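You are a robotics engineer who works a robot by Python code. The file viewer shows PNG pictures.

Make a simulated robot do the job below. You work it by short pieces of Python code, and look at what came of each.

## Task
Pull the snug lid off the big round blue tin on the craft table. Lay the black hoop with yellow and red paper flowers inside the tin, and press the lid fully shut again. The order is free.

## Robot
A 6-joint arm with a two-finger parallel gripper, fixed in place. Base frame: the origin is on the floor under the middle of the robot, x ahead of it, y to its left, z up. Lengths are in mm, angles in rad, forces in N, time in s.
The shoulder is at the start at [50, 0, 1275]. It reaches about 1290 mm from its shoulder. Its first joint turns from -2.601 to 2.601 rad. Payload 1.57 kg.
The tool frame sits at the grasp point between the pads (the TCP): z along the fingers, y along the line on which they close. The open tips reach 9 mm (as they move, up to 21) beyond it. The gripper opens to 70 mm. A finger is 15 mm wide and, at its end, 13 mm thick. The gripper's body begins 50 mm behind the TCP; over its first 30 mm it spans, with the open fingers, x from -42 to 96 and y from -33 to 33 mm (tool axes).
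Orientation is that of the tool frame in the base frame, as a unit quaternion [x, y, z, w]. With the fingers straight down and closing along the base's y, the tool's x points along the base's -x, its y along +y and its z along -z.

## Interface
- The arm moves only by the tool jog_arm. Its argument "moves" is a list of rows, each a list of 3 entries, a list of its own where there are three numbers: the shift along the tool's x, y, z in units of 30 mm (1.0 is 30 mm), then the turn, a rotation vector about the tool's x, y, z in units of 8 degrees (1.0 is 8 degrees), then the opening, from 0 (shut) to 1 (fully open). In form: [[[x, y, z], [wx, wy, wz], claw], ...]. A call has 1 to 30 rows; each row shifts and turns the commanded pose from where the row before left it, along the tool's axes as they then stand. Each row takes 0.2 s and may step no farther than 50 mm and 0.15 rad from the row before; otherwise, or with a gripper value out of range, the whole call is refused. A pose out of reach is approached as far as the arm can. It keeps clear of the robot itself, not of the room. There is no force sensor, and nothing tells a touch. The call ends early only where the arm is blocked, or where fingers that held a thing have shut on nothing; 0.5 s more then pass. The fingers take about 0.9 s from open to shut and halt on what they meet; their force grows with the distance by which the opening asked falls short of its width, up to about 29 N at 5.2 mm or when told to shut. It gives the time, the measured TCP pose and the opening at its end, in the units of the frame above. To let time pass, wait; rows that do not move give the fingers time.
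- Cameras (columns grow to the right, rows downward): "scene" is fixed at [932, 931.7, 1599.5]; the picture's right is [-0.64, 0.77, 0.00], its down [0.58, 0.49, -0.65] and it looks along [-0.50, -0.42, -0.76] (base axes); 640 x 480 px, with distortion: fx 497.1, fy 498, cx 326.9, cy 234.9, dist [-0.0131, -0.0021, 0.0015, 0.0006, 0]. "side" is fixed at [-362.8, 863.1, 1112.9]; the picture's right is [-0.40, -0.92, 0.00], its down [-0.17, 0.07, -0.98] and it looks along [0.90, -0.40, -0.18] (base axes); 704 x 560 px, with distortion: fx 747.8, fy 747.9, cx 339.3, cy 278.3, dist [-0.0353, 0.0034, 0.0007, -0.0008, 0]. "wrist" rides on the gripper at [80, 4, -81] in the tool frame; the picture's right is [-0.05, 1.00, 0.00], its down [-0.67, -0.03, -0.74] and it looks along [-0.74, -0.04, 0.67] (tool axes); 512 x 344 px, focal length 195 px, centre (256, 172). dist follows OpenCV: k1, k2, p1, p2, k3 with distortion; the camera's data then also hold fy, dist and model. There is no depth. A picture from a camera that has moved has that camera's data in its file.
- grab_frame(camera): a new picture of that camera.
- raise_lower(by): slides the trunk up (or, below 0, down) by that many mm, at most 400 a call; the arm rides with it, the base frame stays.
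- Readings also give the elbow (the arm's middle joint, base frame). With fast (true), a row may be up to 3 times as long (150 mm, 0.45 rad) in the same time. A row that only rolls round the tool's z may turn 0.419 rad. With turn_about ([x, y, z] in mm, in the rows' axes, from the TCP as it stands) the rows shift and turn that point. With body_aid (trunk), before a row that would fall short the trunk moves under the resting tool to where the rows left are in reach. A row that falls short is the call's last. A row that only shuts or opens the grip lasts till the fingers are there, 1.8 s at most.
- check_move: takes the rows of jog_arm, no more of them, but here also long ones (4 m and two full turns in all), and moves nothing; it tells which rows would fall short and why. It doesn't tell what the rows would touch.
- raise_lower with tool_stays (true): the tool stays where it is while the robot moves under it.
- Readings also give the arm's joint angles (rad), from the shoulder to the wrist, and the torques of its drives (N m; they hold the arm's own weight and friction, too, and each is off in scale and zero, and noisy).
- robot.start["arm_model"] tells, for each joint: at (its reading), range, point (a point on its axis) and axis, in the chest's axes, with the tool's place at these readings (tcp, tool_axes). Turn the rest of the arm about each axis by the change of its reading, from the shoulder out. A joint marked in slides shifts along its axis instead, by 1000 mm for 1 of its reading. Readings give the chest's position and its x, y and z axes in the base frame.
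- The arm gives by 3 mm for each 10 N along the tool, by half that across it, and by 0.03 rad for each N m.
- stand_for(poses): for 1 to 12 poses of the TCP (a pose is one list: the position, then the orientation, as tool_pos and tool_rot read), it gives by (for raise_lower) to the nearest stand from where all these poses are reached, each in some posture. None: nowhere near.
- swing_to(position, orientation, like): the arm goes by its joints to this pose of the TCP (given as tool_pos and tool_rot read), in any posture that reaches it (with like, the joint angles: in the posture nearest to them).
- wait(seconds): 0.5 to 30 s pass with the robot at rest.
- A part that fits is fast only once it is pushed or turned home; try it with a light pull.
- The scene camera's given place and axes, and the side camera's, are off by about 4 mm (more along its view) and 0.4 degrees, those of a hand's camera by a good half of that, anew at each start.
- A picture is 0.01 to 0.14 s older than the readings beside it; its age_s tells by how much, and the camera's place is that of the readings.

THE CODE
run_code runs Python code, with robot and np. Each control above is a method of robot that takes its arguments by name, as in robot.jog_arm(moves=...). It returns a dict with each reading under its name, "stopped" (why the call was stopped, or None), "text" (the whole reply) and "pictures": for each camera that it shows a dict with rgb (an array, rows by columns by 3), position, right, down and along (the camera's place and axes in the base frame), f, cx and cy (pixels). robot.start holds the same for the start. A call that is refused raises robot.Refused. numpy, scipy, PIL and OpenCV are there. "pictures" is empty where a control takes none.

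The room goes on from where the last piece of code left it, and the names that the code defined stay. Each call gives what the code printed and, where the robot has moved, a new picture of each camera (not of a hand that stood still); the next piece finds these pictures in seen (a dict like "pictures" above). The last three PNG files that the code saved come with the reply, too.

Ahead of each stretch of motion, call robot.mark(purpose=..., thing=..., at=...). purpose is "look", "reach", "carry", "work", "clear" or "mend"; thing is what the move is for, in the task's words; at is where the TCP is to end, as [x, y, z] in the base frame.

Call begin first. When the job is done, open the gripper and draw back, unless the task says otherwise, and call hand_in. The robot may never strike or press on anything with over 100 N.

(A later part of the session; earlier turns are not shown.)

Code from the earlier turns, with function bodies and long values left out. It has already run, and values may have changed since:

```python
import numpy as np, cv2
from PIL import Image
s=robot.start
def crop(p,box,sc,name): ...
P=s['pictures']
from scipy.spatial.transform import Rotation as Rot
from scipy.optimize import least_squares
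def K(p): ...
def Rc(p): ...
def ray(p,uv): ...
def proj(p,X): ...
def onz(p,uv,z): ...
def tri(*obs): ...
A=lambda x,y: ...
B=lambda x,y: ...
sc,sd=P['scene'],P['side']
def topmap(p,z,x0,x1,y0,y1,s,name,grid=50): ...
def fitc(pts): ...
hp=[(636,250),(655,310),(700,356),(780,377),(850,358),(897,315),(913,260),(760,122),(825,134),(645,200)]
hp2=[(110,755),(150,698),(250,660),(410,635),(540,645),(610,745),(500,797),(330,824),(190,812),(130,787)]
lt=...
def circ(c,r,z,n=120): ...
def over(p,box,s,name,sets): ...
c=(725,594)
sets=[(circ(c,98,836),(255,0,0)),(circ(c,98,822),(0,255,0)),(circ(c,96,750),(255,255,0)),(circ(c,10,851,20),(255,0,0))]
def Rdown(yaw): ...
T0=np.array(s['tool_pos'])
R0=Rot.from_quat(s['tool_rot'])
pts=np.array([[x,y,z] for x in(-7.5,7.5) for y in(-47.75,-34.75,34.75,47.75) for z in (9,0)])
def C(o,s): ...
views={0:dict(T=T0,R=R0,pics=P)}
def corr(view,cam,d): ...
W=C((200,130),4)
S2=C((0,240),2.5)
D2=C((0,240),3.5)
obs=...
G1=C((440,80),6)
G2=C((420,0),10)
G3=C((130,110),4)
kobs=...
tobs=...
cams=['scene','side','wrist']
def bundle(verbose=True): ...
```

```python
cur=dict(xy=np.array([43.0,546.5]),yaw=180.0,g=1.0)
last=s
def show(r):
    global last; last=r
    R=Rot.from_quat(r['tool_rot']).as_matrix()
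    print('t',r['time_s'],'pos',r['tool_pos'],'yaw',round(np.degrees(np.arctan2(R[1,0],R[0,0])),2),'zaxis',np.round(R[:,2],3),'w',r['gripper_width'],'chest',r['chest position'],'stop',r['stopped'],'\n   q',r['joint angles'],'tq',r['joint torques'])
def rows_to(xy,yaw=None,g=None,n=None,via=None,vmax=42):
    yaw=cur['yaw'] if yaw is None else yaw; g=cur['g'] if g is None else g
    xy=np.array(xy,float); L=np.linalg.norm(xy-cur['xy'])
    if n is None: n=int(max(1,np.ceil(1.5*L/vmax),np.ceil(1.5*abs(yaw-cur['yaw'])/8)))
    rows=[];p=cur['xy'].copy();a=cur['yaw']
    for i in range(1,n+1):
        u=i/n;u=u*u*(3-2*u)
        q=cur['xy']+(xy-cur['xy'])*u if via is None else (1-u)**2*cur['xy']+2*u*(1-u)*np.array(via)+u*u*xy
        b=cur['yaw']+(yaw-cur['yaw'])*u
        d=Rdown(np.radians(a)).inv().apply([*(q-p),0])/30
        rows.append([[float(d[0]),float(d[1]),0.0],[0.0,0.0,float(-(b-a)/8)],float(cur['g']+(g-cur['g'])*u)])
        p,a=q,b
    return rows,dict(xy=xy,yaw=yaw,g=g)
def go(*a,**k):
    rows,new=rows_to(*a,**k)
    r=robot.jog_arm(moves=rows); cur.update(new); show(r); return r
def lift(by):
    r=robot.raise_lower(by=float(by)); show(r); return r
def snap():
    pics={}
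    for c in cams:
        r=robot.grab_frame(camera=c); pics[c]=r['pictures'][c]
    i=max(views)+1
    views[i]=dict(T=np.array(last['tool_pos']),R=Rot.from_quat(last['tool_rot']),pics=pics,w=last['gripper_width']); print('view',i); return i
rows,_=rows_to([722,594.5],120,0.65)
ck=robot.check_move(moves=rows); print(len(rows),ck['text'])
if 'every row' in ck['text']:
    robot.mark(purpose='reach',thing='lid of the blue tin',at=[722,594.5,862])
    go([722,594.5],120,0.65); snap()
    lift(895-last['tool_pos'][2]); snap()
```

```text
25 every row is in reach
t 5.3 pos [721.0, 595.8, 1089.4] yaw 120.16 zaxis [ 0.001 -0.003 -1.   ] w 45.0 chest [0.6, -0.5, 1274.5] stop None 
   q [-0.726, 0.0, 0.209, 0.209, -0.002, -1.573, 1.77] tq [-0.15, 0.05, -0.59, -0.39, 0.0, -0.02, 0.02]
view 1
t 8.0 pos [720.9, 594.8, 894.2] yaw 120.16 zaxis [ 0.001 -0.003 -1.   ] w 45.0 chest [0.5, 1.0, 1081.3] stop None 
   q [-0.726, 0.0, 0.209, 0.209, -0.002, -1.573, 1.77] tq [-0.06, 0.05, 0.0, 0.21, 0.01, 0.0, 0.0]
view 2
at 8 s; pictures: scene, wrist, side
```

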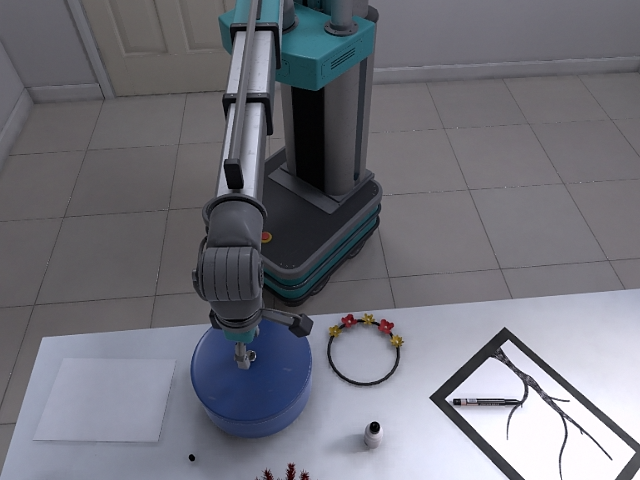

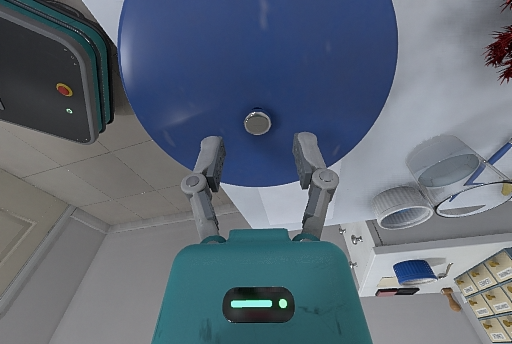

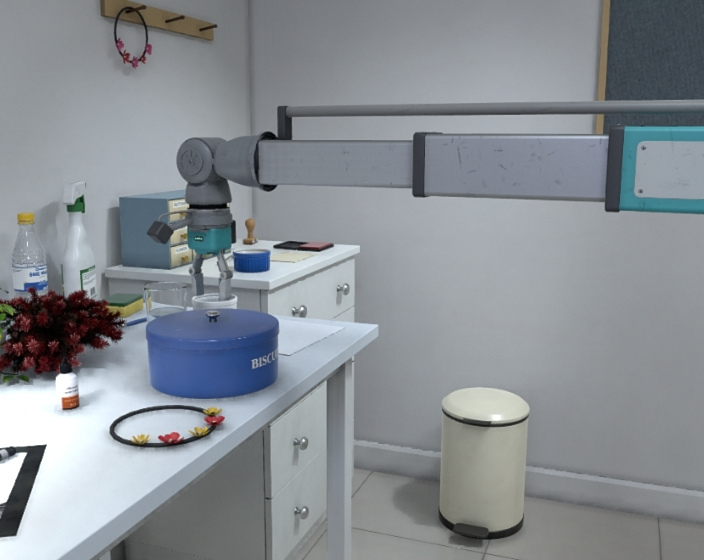

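```python
crop(views[1]['pics']['wrist'],(130,0,512,260),4,'a.png')
crop(views[2]['pics']['wrist'],(160,80,360,240),6,'b.png')
a=Image.fromarray(views[2]['pics']['side']['rgb']).crop((175,240,250,335)).resize((750,950),Image.BICUBIC)
b=Image.fromarray(views[2]['pics']['scene']['rgb']).crop((210,300,285,395)).resize((750,950),Image.BICUBIC)
Image.fromarray(np.hstack([a,b])).save('c.png')
for v in (1,2): print({k:x for k,x in views[v]['pics']['wrist'].items() if k!='rgb'})
```

```text
{'position': array([ 685.8,  666.5, 1170.7]), 'right': array([ 0.8899,  0.456 , -0.0023]), 'down': array([ 0.3052, -0.592 ,  0.7459]), 'along': array([ 0.3388, -0.6645, -0.6661]), 'f': 195.4, 'cx': 256.0, 'cy': 172.0, 'age_s': 0.025}
{'position': array([686. , 666.9, 974.5]), 'right': array([ 0.8903,  0.4555, -0.002 ]), 'down': array([ 0.3043, -0.5917,  0.7465]), 'along': array([ 0.3389, -0.6651, -0.6654]), 'f': 195.4, 'cx': 256.0, 'cy': 172.0, 'age_s': 0.026}
at 8 s; pictures: a.png, b.png, c.png
```

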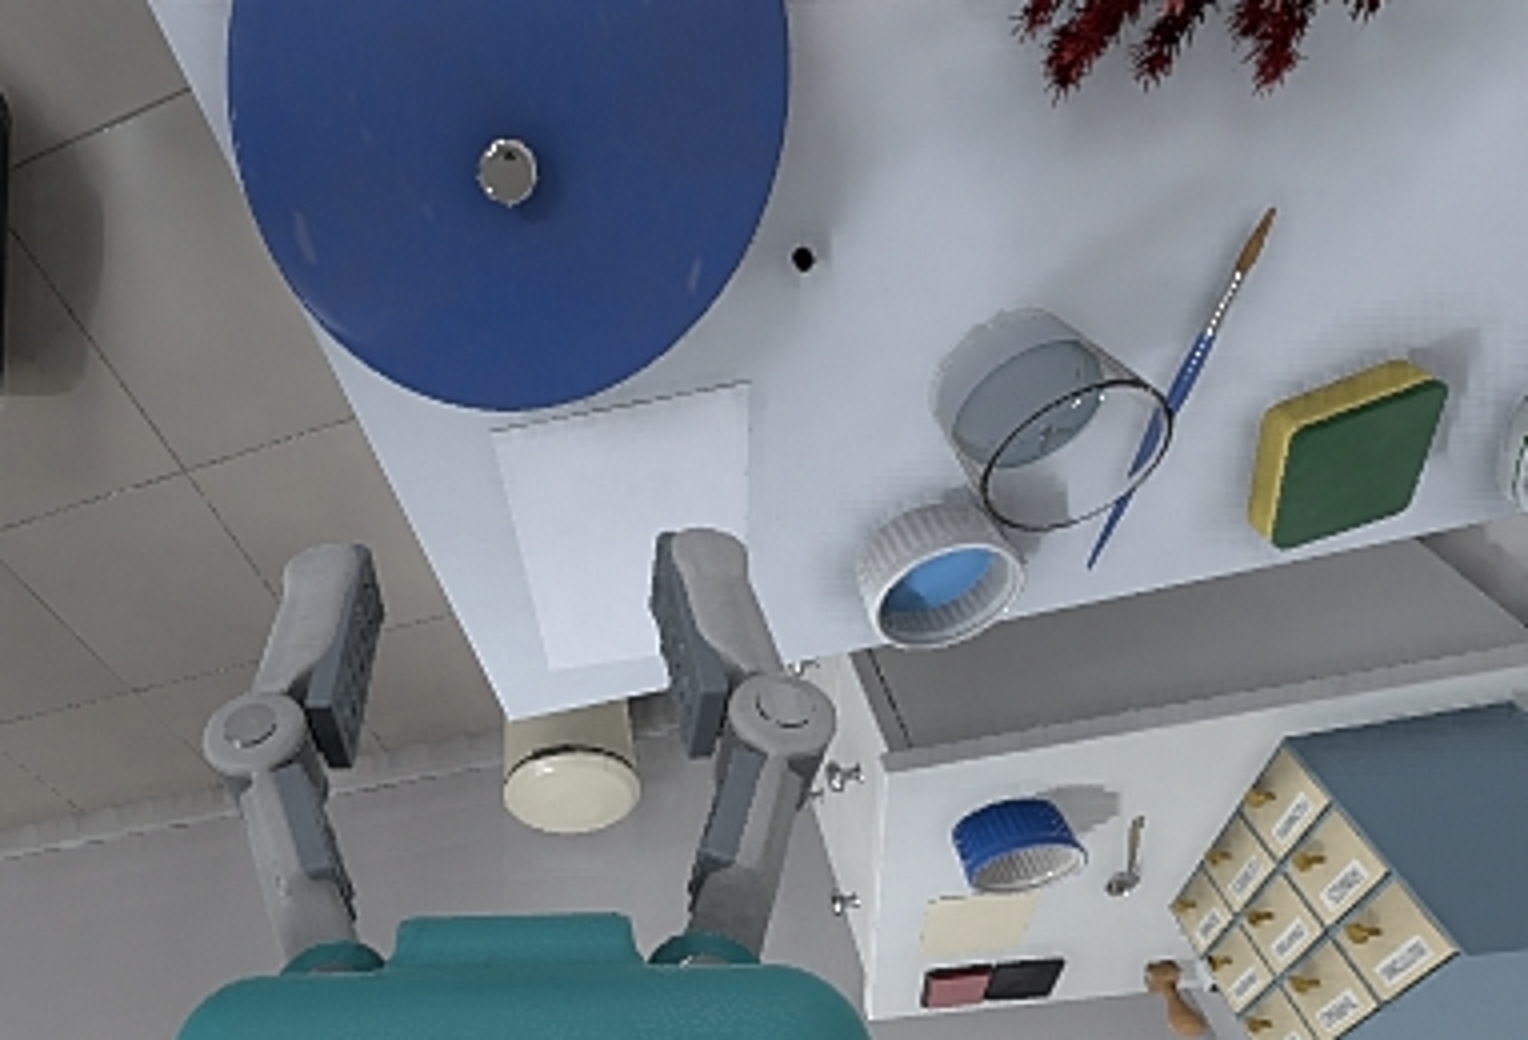

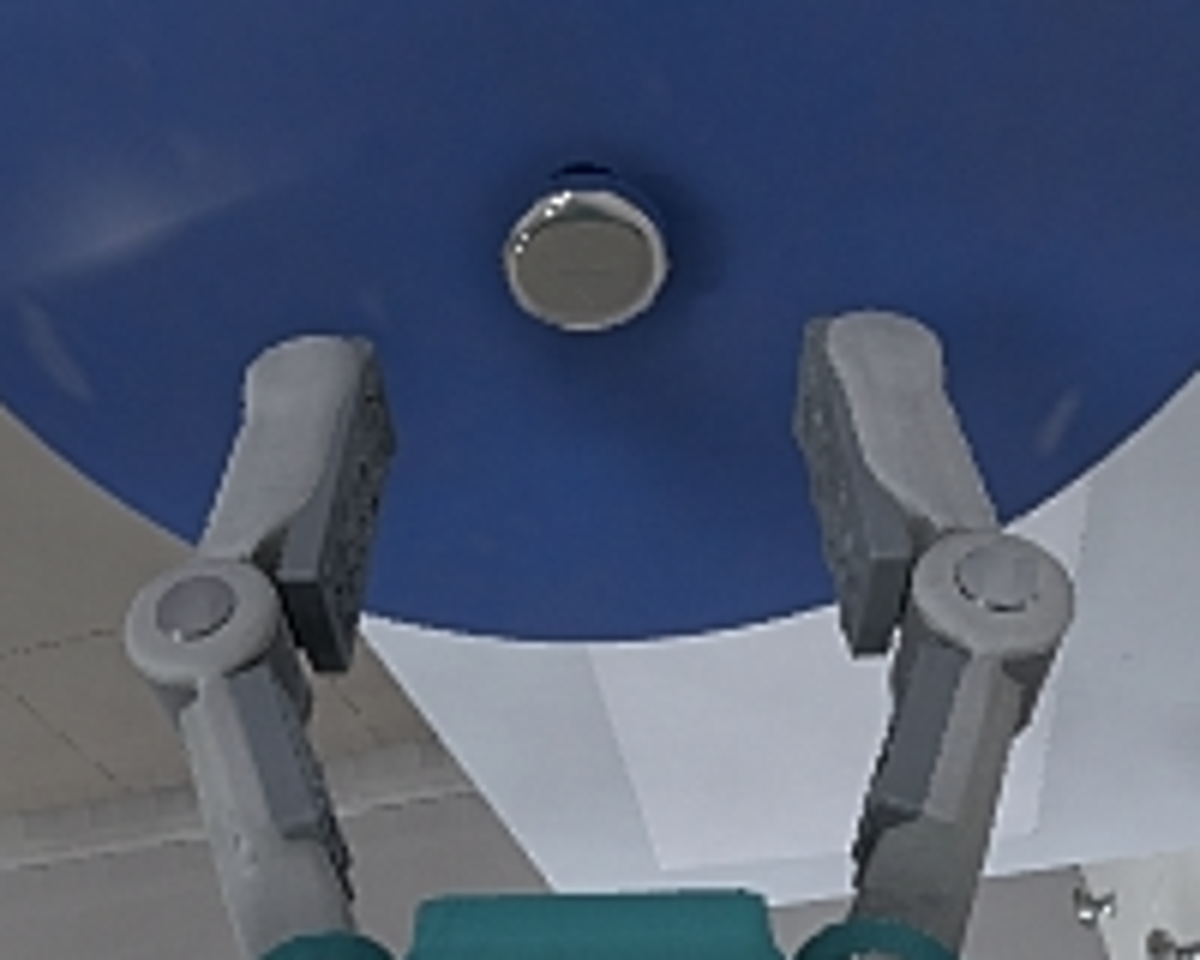

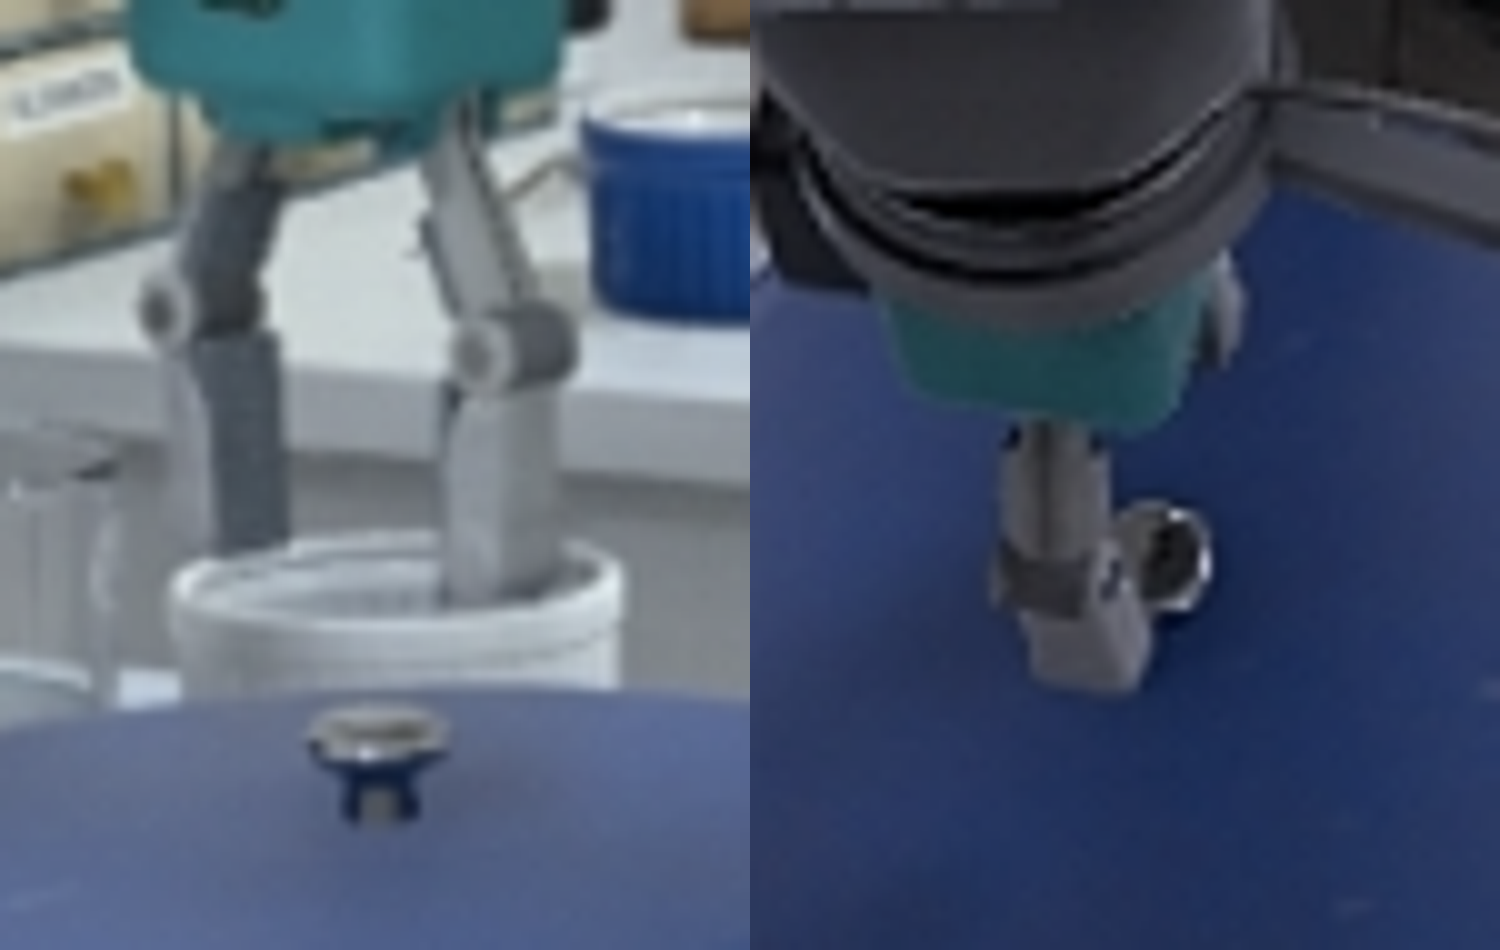

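```python
W1=C((130,0),4);W2=C((160,80),6);SS=C((175,240),10);SC=C((210,300),10)
obs+=[(1,'wrist','knob',W1(508,175)),(2,'wrist','knob',W2(584,271)),
(1,'wrist','corner',W1(510,720)),(1,'wrist','p1',W1(491,431)),(1,'wrist','p2',W1(551,669)),(1,'wrist','p3',W1(750,382)),
(0,'scene','p3',S2(397,504)),(0,'scene','p4',S2(82,499)),(2,'wrist','p2',W2(662,869)),(2,'wrist','p4',W2(1036,831))]
kobs+=[(2,'wrist',1,-1,W2(196,609),'m'),(2,'wrist',1,1,W2(997,577),'m'),(2,'side',1,1,SS(160,305),'m'),(2,'side',1,-1,SS(478,356),'m'),(2,'scene',1,1,SC(1112-750,580),'m')]
D,X=bundle()
def cam(v,c): return corr(views[v],c,D[c])
c=X['knob'][:2]
sets=[(circ(c,99.5,837),(255,0,0)),(circ(c,99.5,823),(0,255,0)),(circ(c,10.5,852,20),(255,0,0)),(circ(c,5.5,838.5,20),(255,255,0)),(circ((905,408),100,752),(255,0,255))]
over(cam(1,'wrist'),(130,0,512,260),3,'a.png',sets);over(cam(2,'wrist'),(100,0,420,240),4,'b.png',sets);over(cam(2,'side'),(130,260,300,410),7,'c.png',sets)
```

```text
scene [-0.93  0.37  3.37 -0.06 -0.23 -0.32]
side [-1.2   0.17  0.34  0.01 -0.19  0.05]
wrist [-2.5   0.04 -2.67  0.01 -0.01 -0.06]
corner [919.8 211.6 750.5] [1.8 2.4 1.5]
f0 [557.  638.2 758.7] [1.3 1.1 1.5]
f1 [522.2 645.2 758.7] [1.4 1.1 1.4]
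f2 [495.2 671.1 758. ] [1.3 1.  1.4]
f3 [487.3 707.5 757.6] [1.4 1.  1.4]
f4 [498.8 740.7 758.6] [1.4 1.  1.4]
fr1 [335.5 881.9 750.9] [1.4 1.1 1.4]
fr2 [549.4 844.3 750.8] [1.5 1.1 1.4]
knob [721.7 592.  853.5] [0.7 1.  1.5]
p1 [785.2 446.8 750.9] [1.3 1.5 1.4]
p2 [918.4 283.4 750.9] [1.7 2.3 1.5]
p3 [899.7 540.3 750.9] [1.5 1.6 1.5]
p4 [1032.6  376.3  750.8] [1.9 2.2 1.5]
{'m': array([  7.75237639,  33.06113192, -20.41135798]), 'o': array([  8.44846733,  45.64244617, -28.52461042])}
res [-0.5 -0.6  0.5 -0.3 -0.1  0.1  0.1 -0.1  0.4 -0.5 -0.3 -0.4 -0.3  0.2
 -0.1  0.4 -0.1 -0.  -0.1 -0.1 -0.2 -0.3  0.3  0.2  0.1 -0.1 -0.4 -0.1
 -0.   0.1  0.2  0.1  0.6  0.2  0.2 -0.6 -0.5 -1.3  0.2  0.3  0.4  0.
  0.5  0.5  1.1  0.4 -0.1  0.  -0.1 -0.1 -0.1  0.1 -0.4 -0.4 -0.4 -0.
  0.2 -0.2  0.2 -0.4  0.2  0.6  0.1 -0.1 -0.1  0.4 -0.8 -0.6 -0.4  0.3
  0.2  0.4  0.9  0.1 -0.4  0.6  0.3 -0.5 -0.2  0.5  0.3 -0.5  0.4  0.4
  0.1 -0.1  0.8  0.2 -0.8 -0.3 -0.5  0.7  0.   0.8 -0.5  0.1 -0.2 -0.
  0.4 -0.3 -0.5  0.1 -0.4  0.1  1.   0.2 -1.   0.1]
at 8 s; pictures: a.png, b.png, c.png
```

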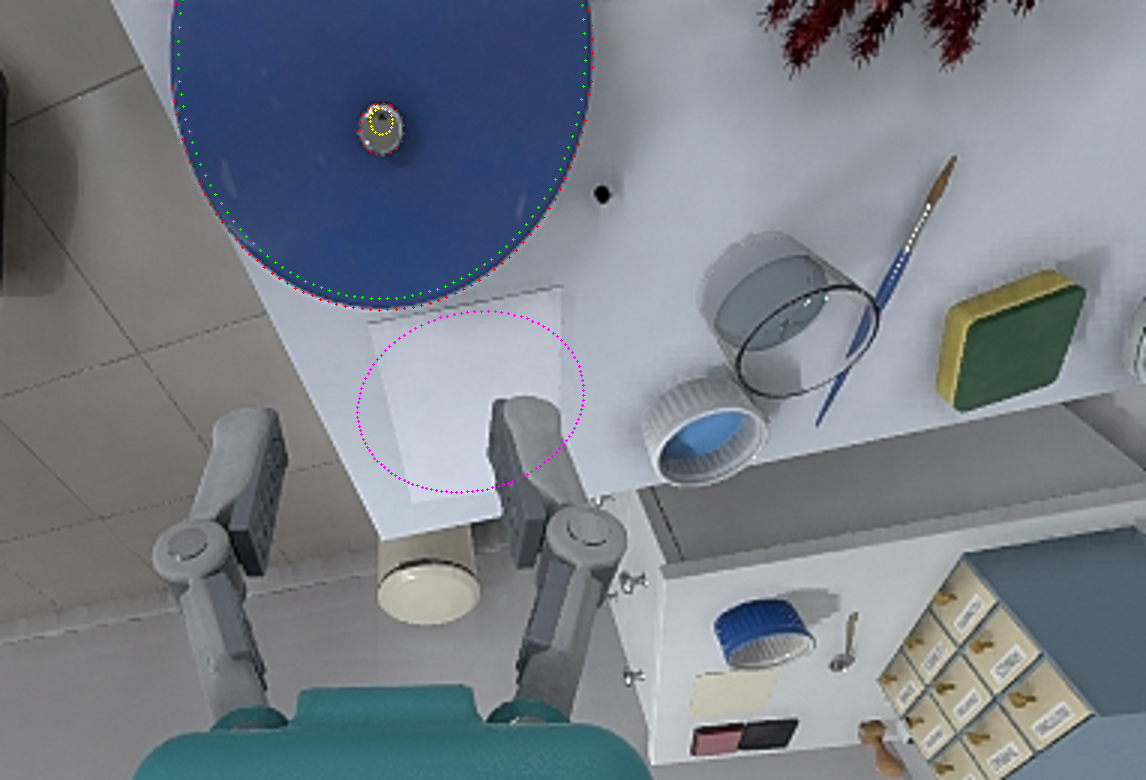

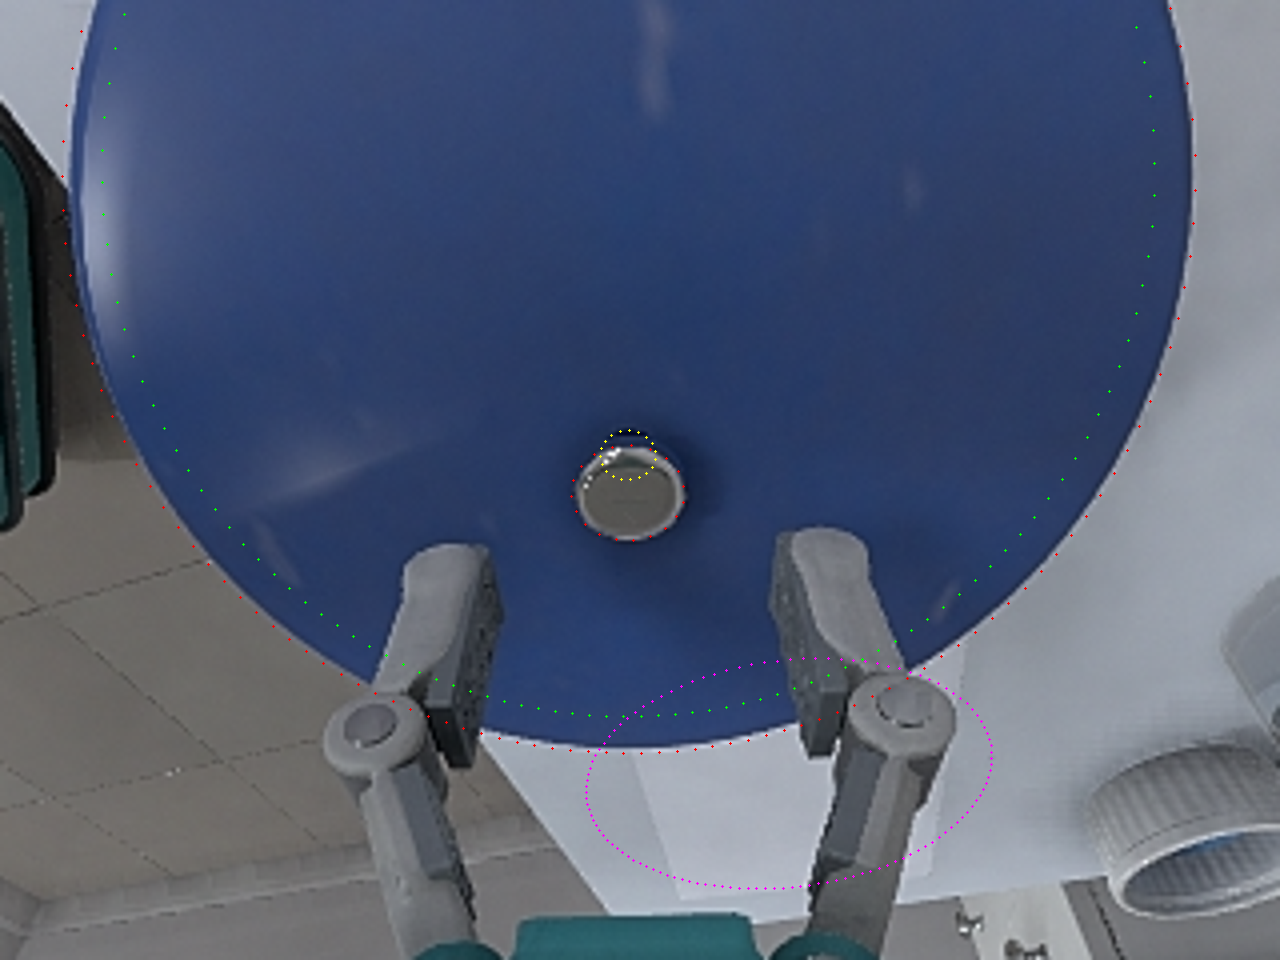

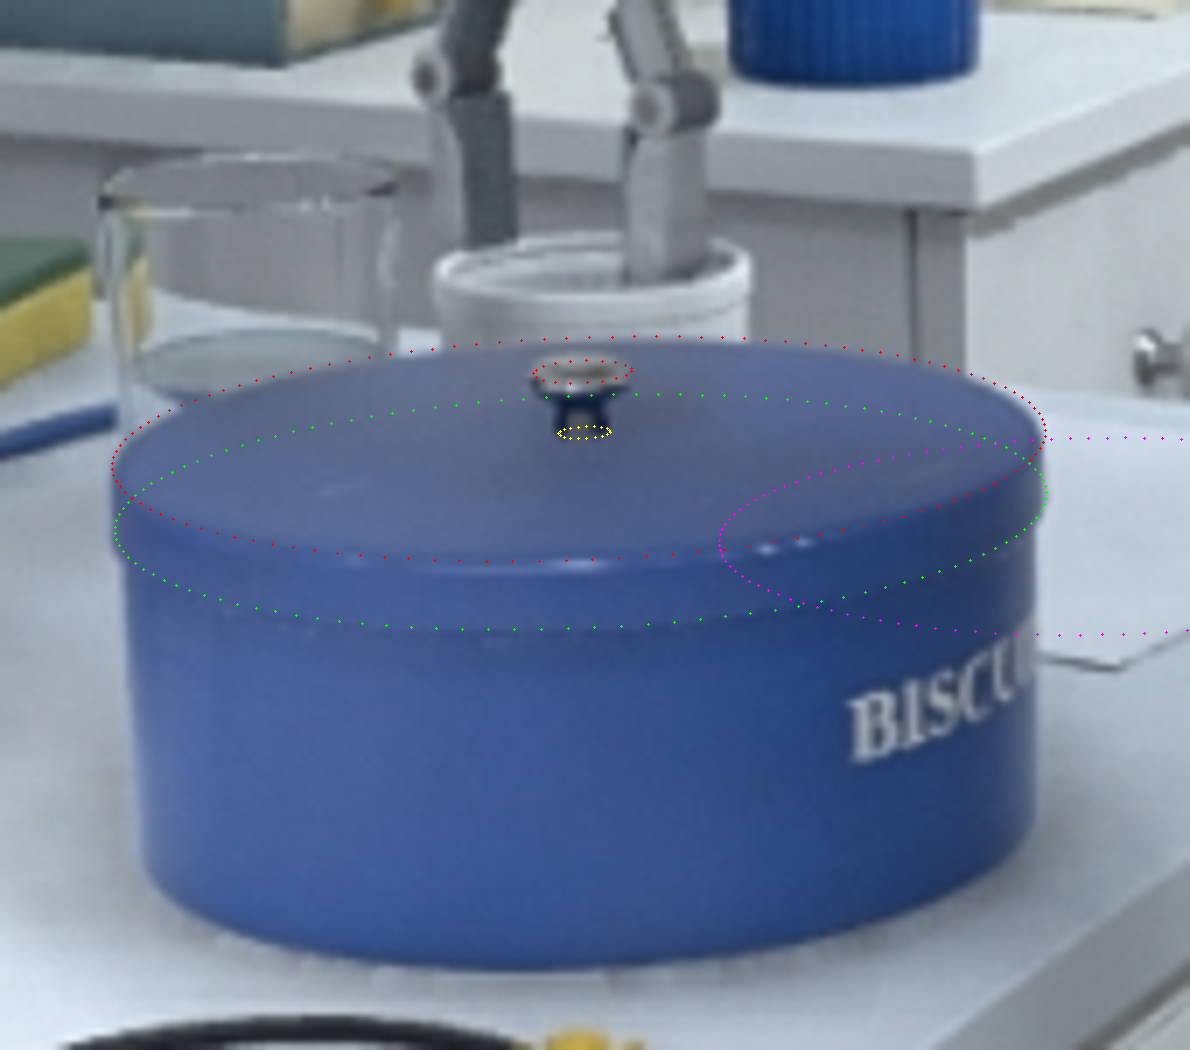

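```python
cur['xy']=np.array([721.0,595.2])
robot.mark(purpose='reach',thing='lid of the blue tin',at=[721.8,592.4,861.6])
go([721.8,592.4],n=1)
lift(-33); snap()
go(cur['xy'],g=0.0,n=1); v=snap()
crop(views[v]['pics']['wrist'],(160,80,360,240),6,'a.png')
crop(views[v]['pics']['side'],(130,260,300,410),7,'b.png')
```

```text
t 8.5 pos [722.1, 591.7, 896.1] yaw 120.16 zaxis [ 0.001 -0.003 -1.   ] w 45.0 chest [0.5, 0.9, 1081.3] stop None 
   q [-0.723, 0.0, 0.208, 0.208, -0.002, -1.573, 1.766] tq [-0.09, 0.07, -0.2, -0.07, 0.1, 0.03, -0.04]
t 9.5 pos [722.2, 592.5, 861.5] yaw 120.16 zaxis [ 0.001 -0.003 -1.   ] w 45.0 chest [-0.5, 0.2, 1046.7] stop None 
   q [-0.723, 0.0, 0.208, 0.208, -0.002, -1.573, 1.766] tq [0.21, 0.07, -0.28, -0.05, 0.03, 0.02, -0.01]
view 3
t 10.5 pos [721.7, 592.1, 861.0] yaw 120.16 zaxis [ 0.001 -0.003 -1.   ] w 20.9 chest [-0.5, 0.2, 1046.8] stop None 
   q [-0.723, 0.0, 0.208, 0.208, -0.002, -1.573, 1.766] tq [0.08, 0.04, -0.56, -0.39, 0.01, -0.1, -0.01]
view 4
at 11 s; pictures: scene, wrist, side, a.png, b.png
```

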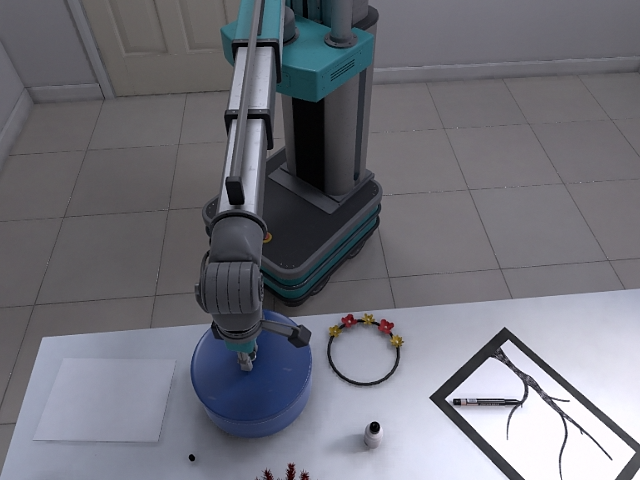

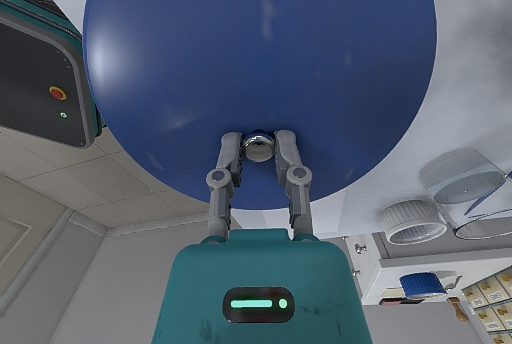

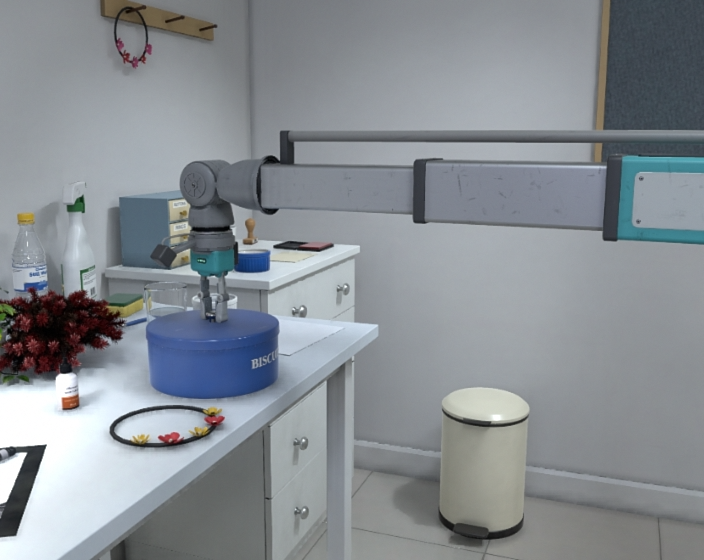

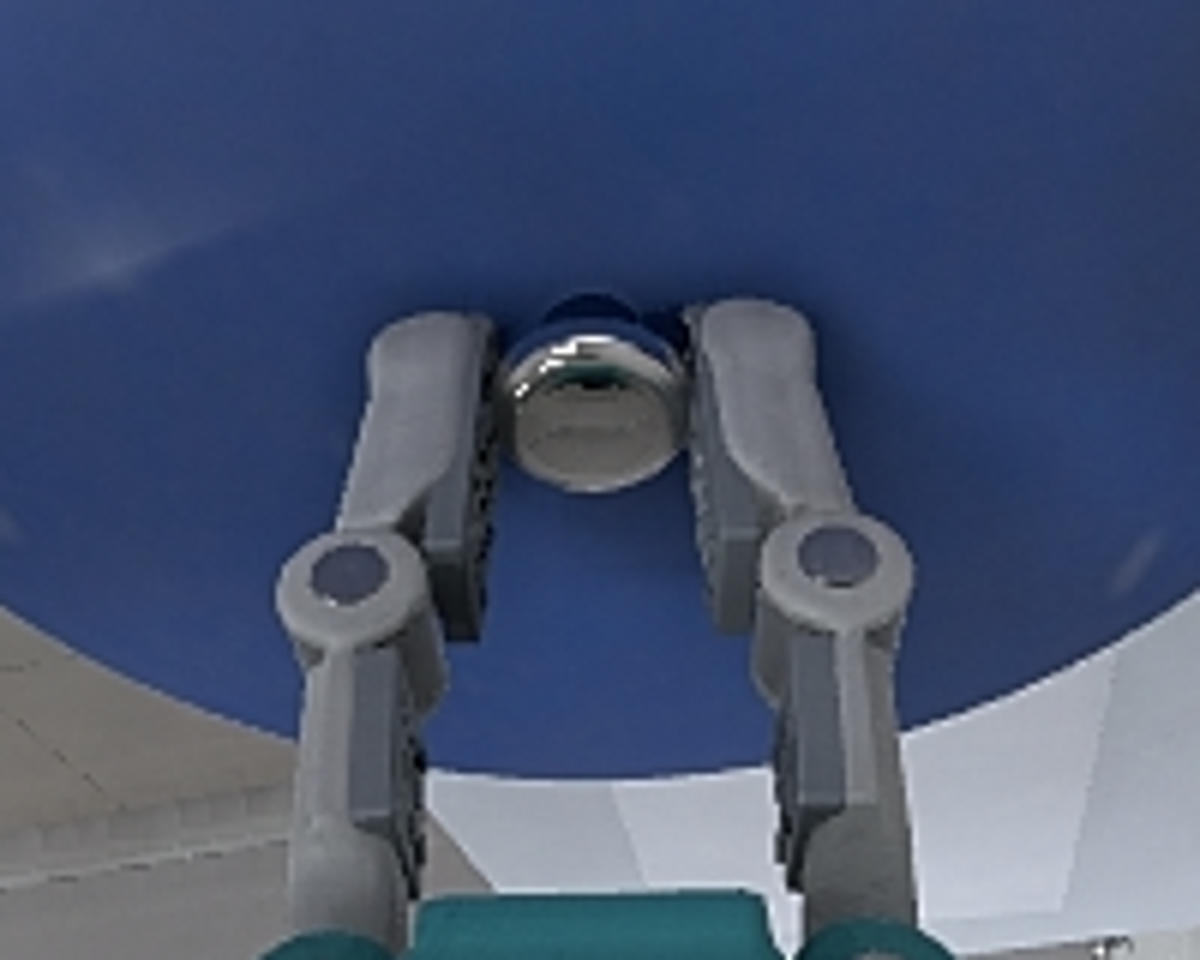

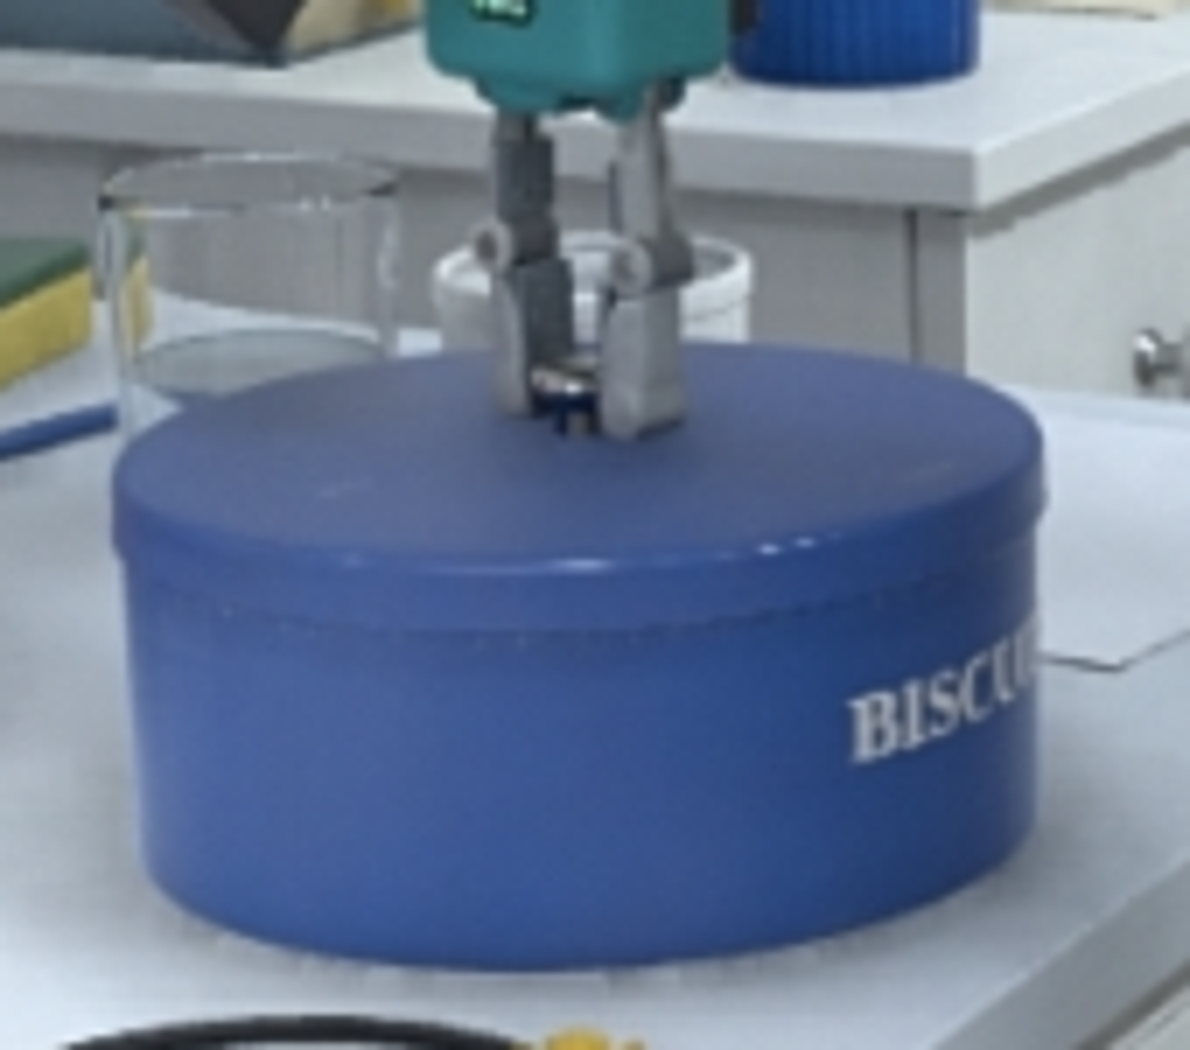

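```python
robot.mark(purpose='work',thing='lid of the blue tin',at=[721.8,592.4,891.5])
lift(30); v=snap()
crop(views[v]['pics']['wrist'],(160,80,360,240),6,'a.png')
crop(views[v]['pics']['side'],(130,260,300,410),7,'b.png')
```

```text
t 11.5 pos [721.2, 593.5, 891.9] yaw 120.16 zaxis [ 0.001 -0.003 -1.   ] w 20.9 chest [0.1, -0.4, 1077.9] stop None 
   q [-0.723, 0.0, 0.208, 0.208, -0.002, -1.573, 1.768] tq [-0.08, 0.02, 0.0, 0.27, 0.03, 0.0, -0.01]
view 5
at 12 s; pictures: scene, wrist, side, a.png, b.png
```

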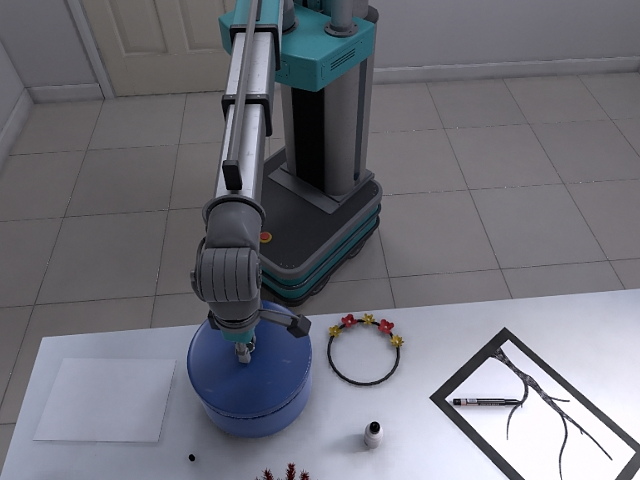

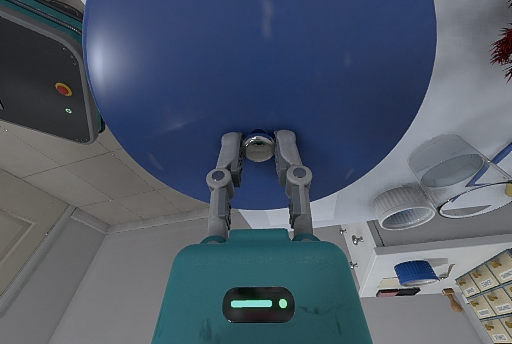

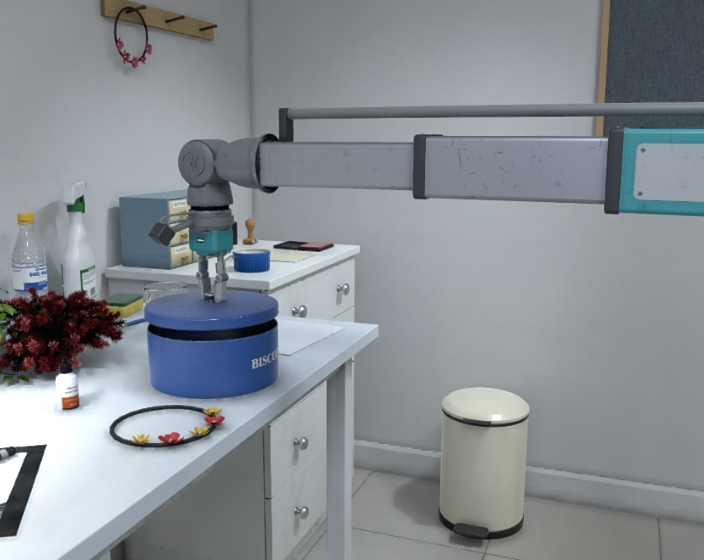

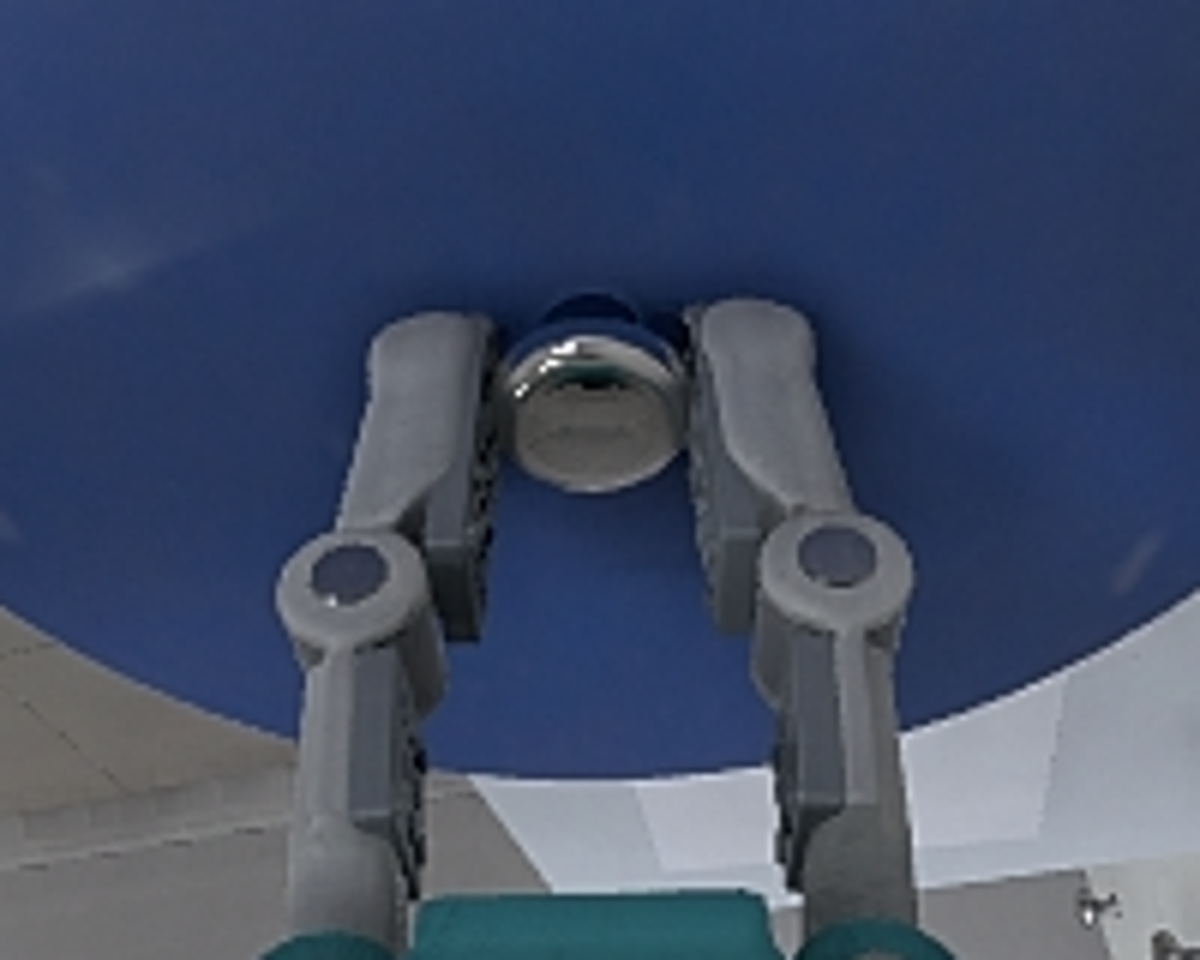

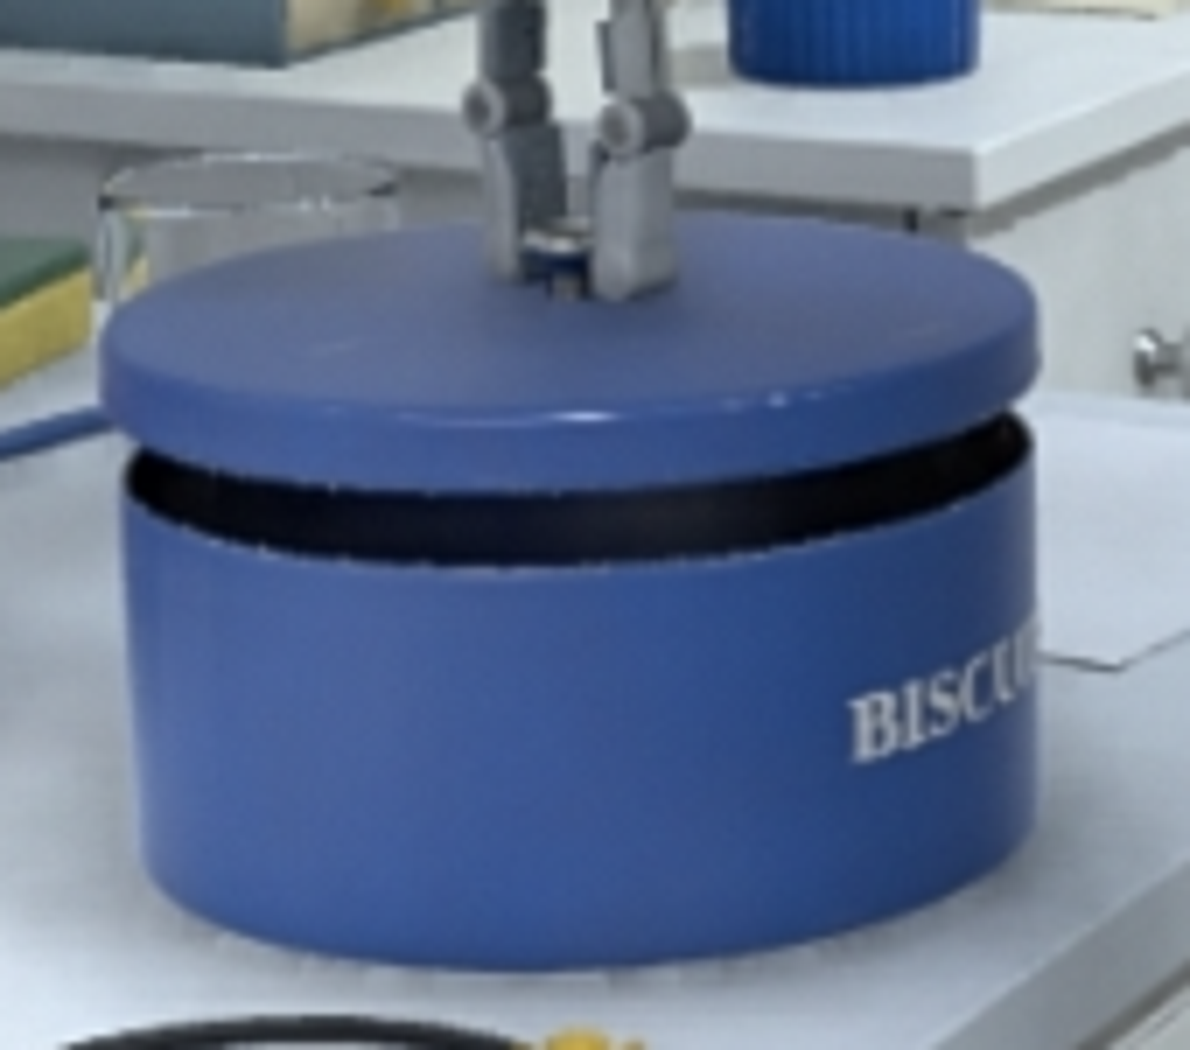

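```python
robot.mark(purpose='carry',thing='lid of the blue tin',at=[905,410,790])
go([905,410],vmax=36); snap()
lift(-101.5); v=snap()
crop(views[v]['pics']['scene'],(0,290,430,480),3,'a.png')
crop(views[v]['pics']['side'],(130,260,400,410),5,'b.png')
```

```text
t 14.1 pos [905.2, 411.2, 891.3] yaw 120.16 zaxis [ 0.001 -0.003 -1.   ] w 20.9 chest [-0.1, 0.2, 1077.4] stop None 
   q [-0.449, 0.0, 0.234, 0.234, -0.002, -1.573, 1.492] tq [-0.26, 0.05, -0.25, -0.11, -0.08, 0.08, 0.0]
view 6
t 15.7 pos [905.1, 410.7, 791.2] yaw 120.25 zaxis [ 0.002 -0.001 -1.   ] w 20.9 chest [0.7, 0.4, 976.6] stop None 
   q [-0.449, 0.0, 0.234, 0.234, -0.002, -1.569, 1.492] tq [0.05, 0.04, -1.72, -1.5, -0.01, -0.18, 0.01]
view 7
at 16 s; pictures: scene, wrist, side, a.png, b.png
```

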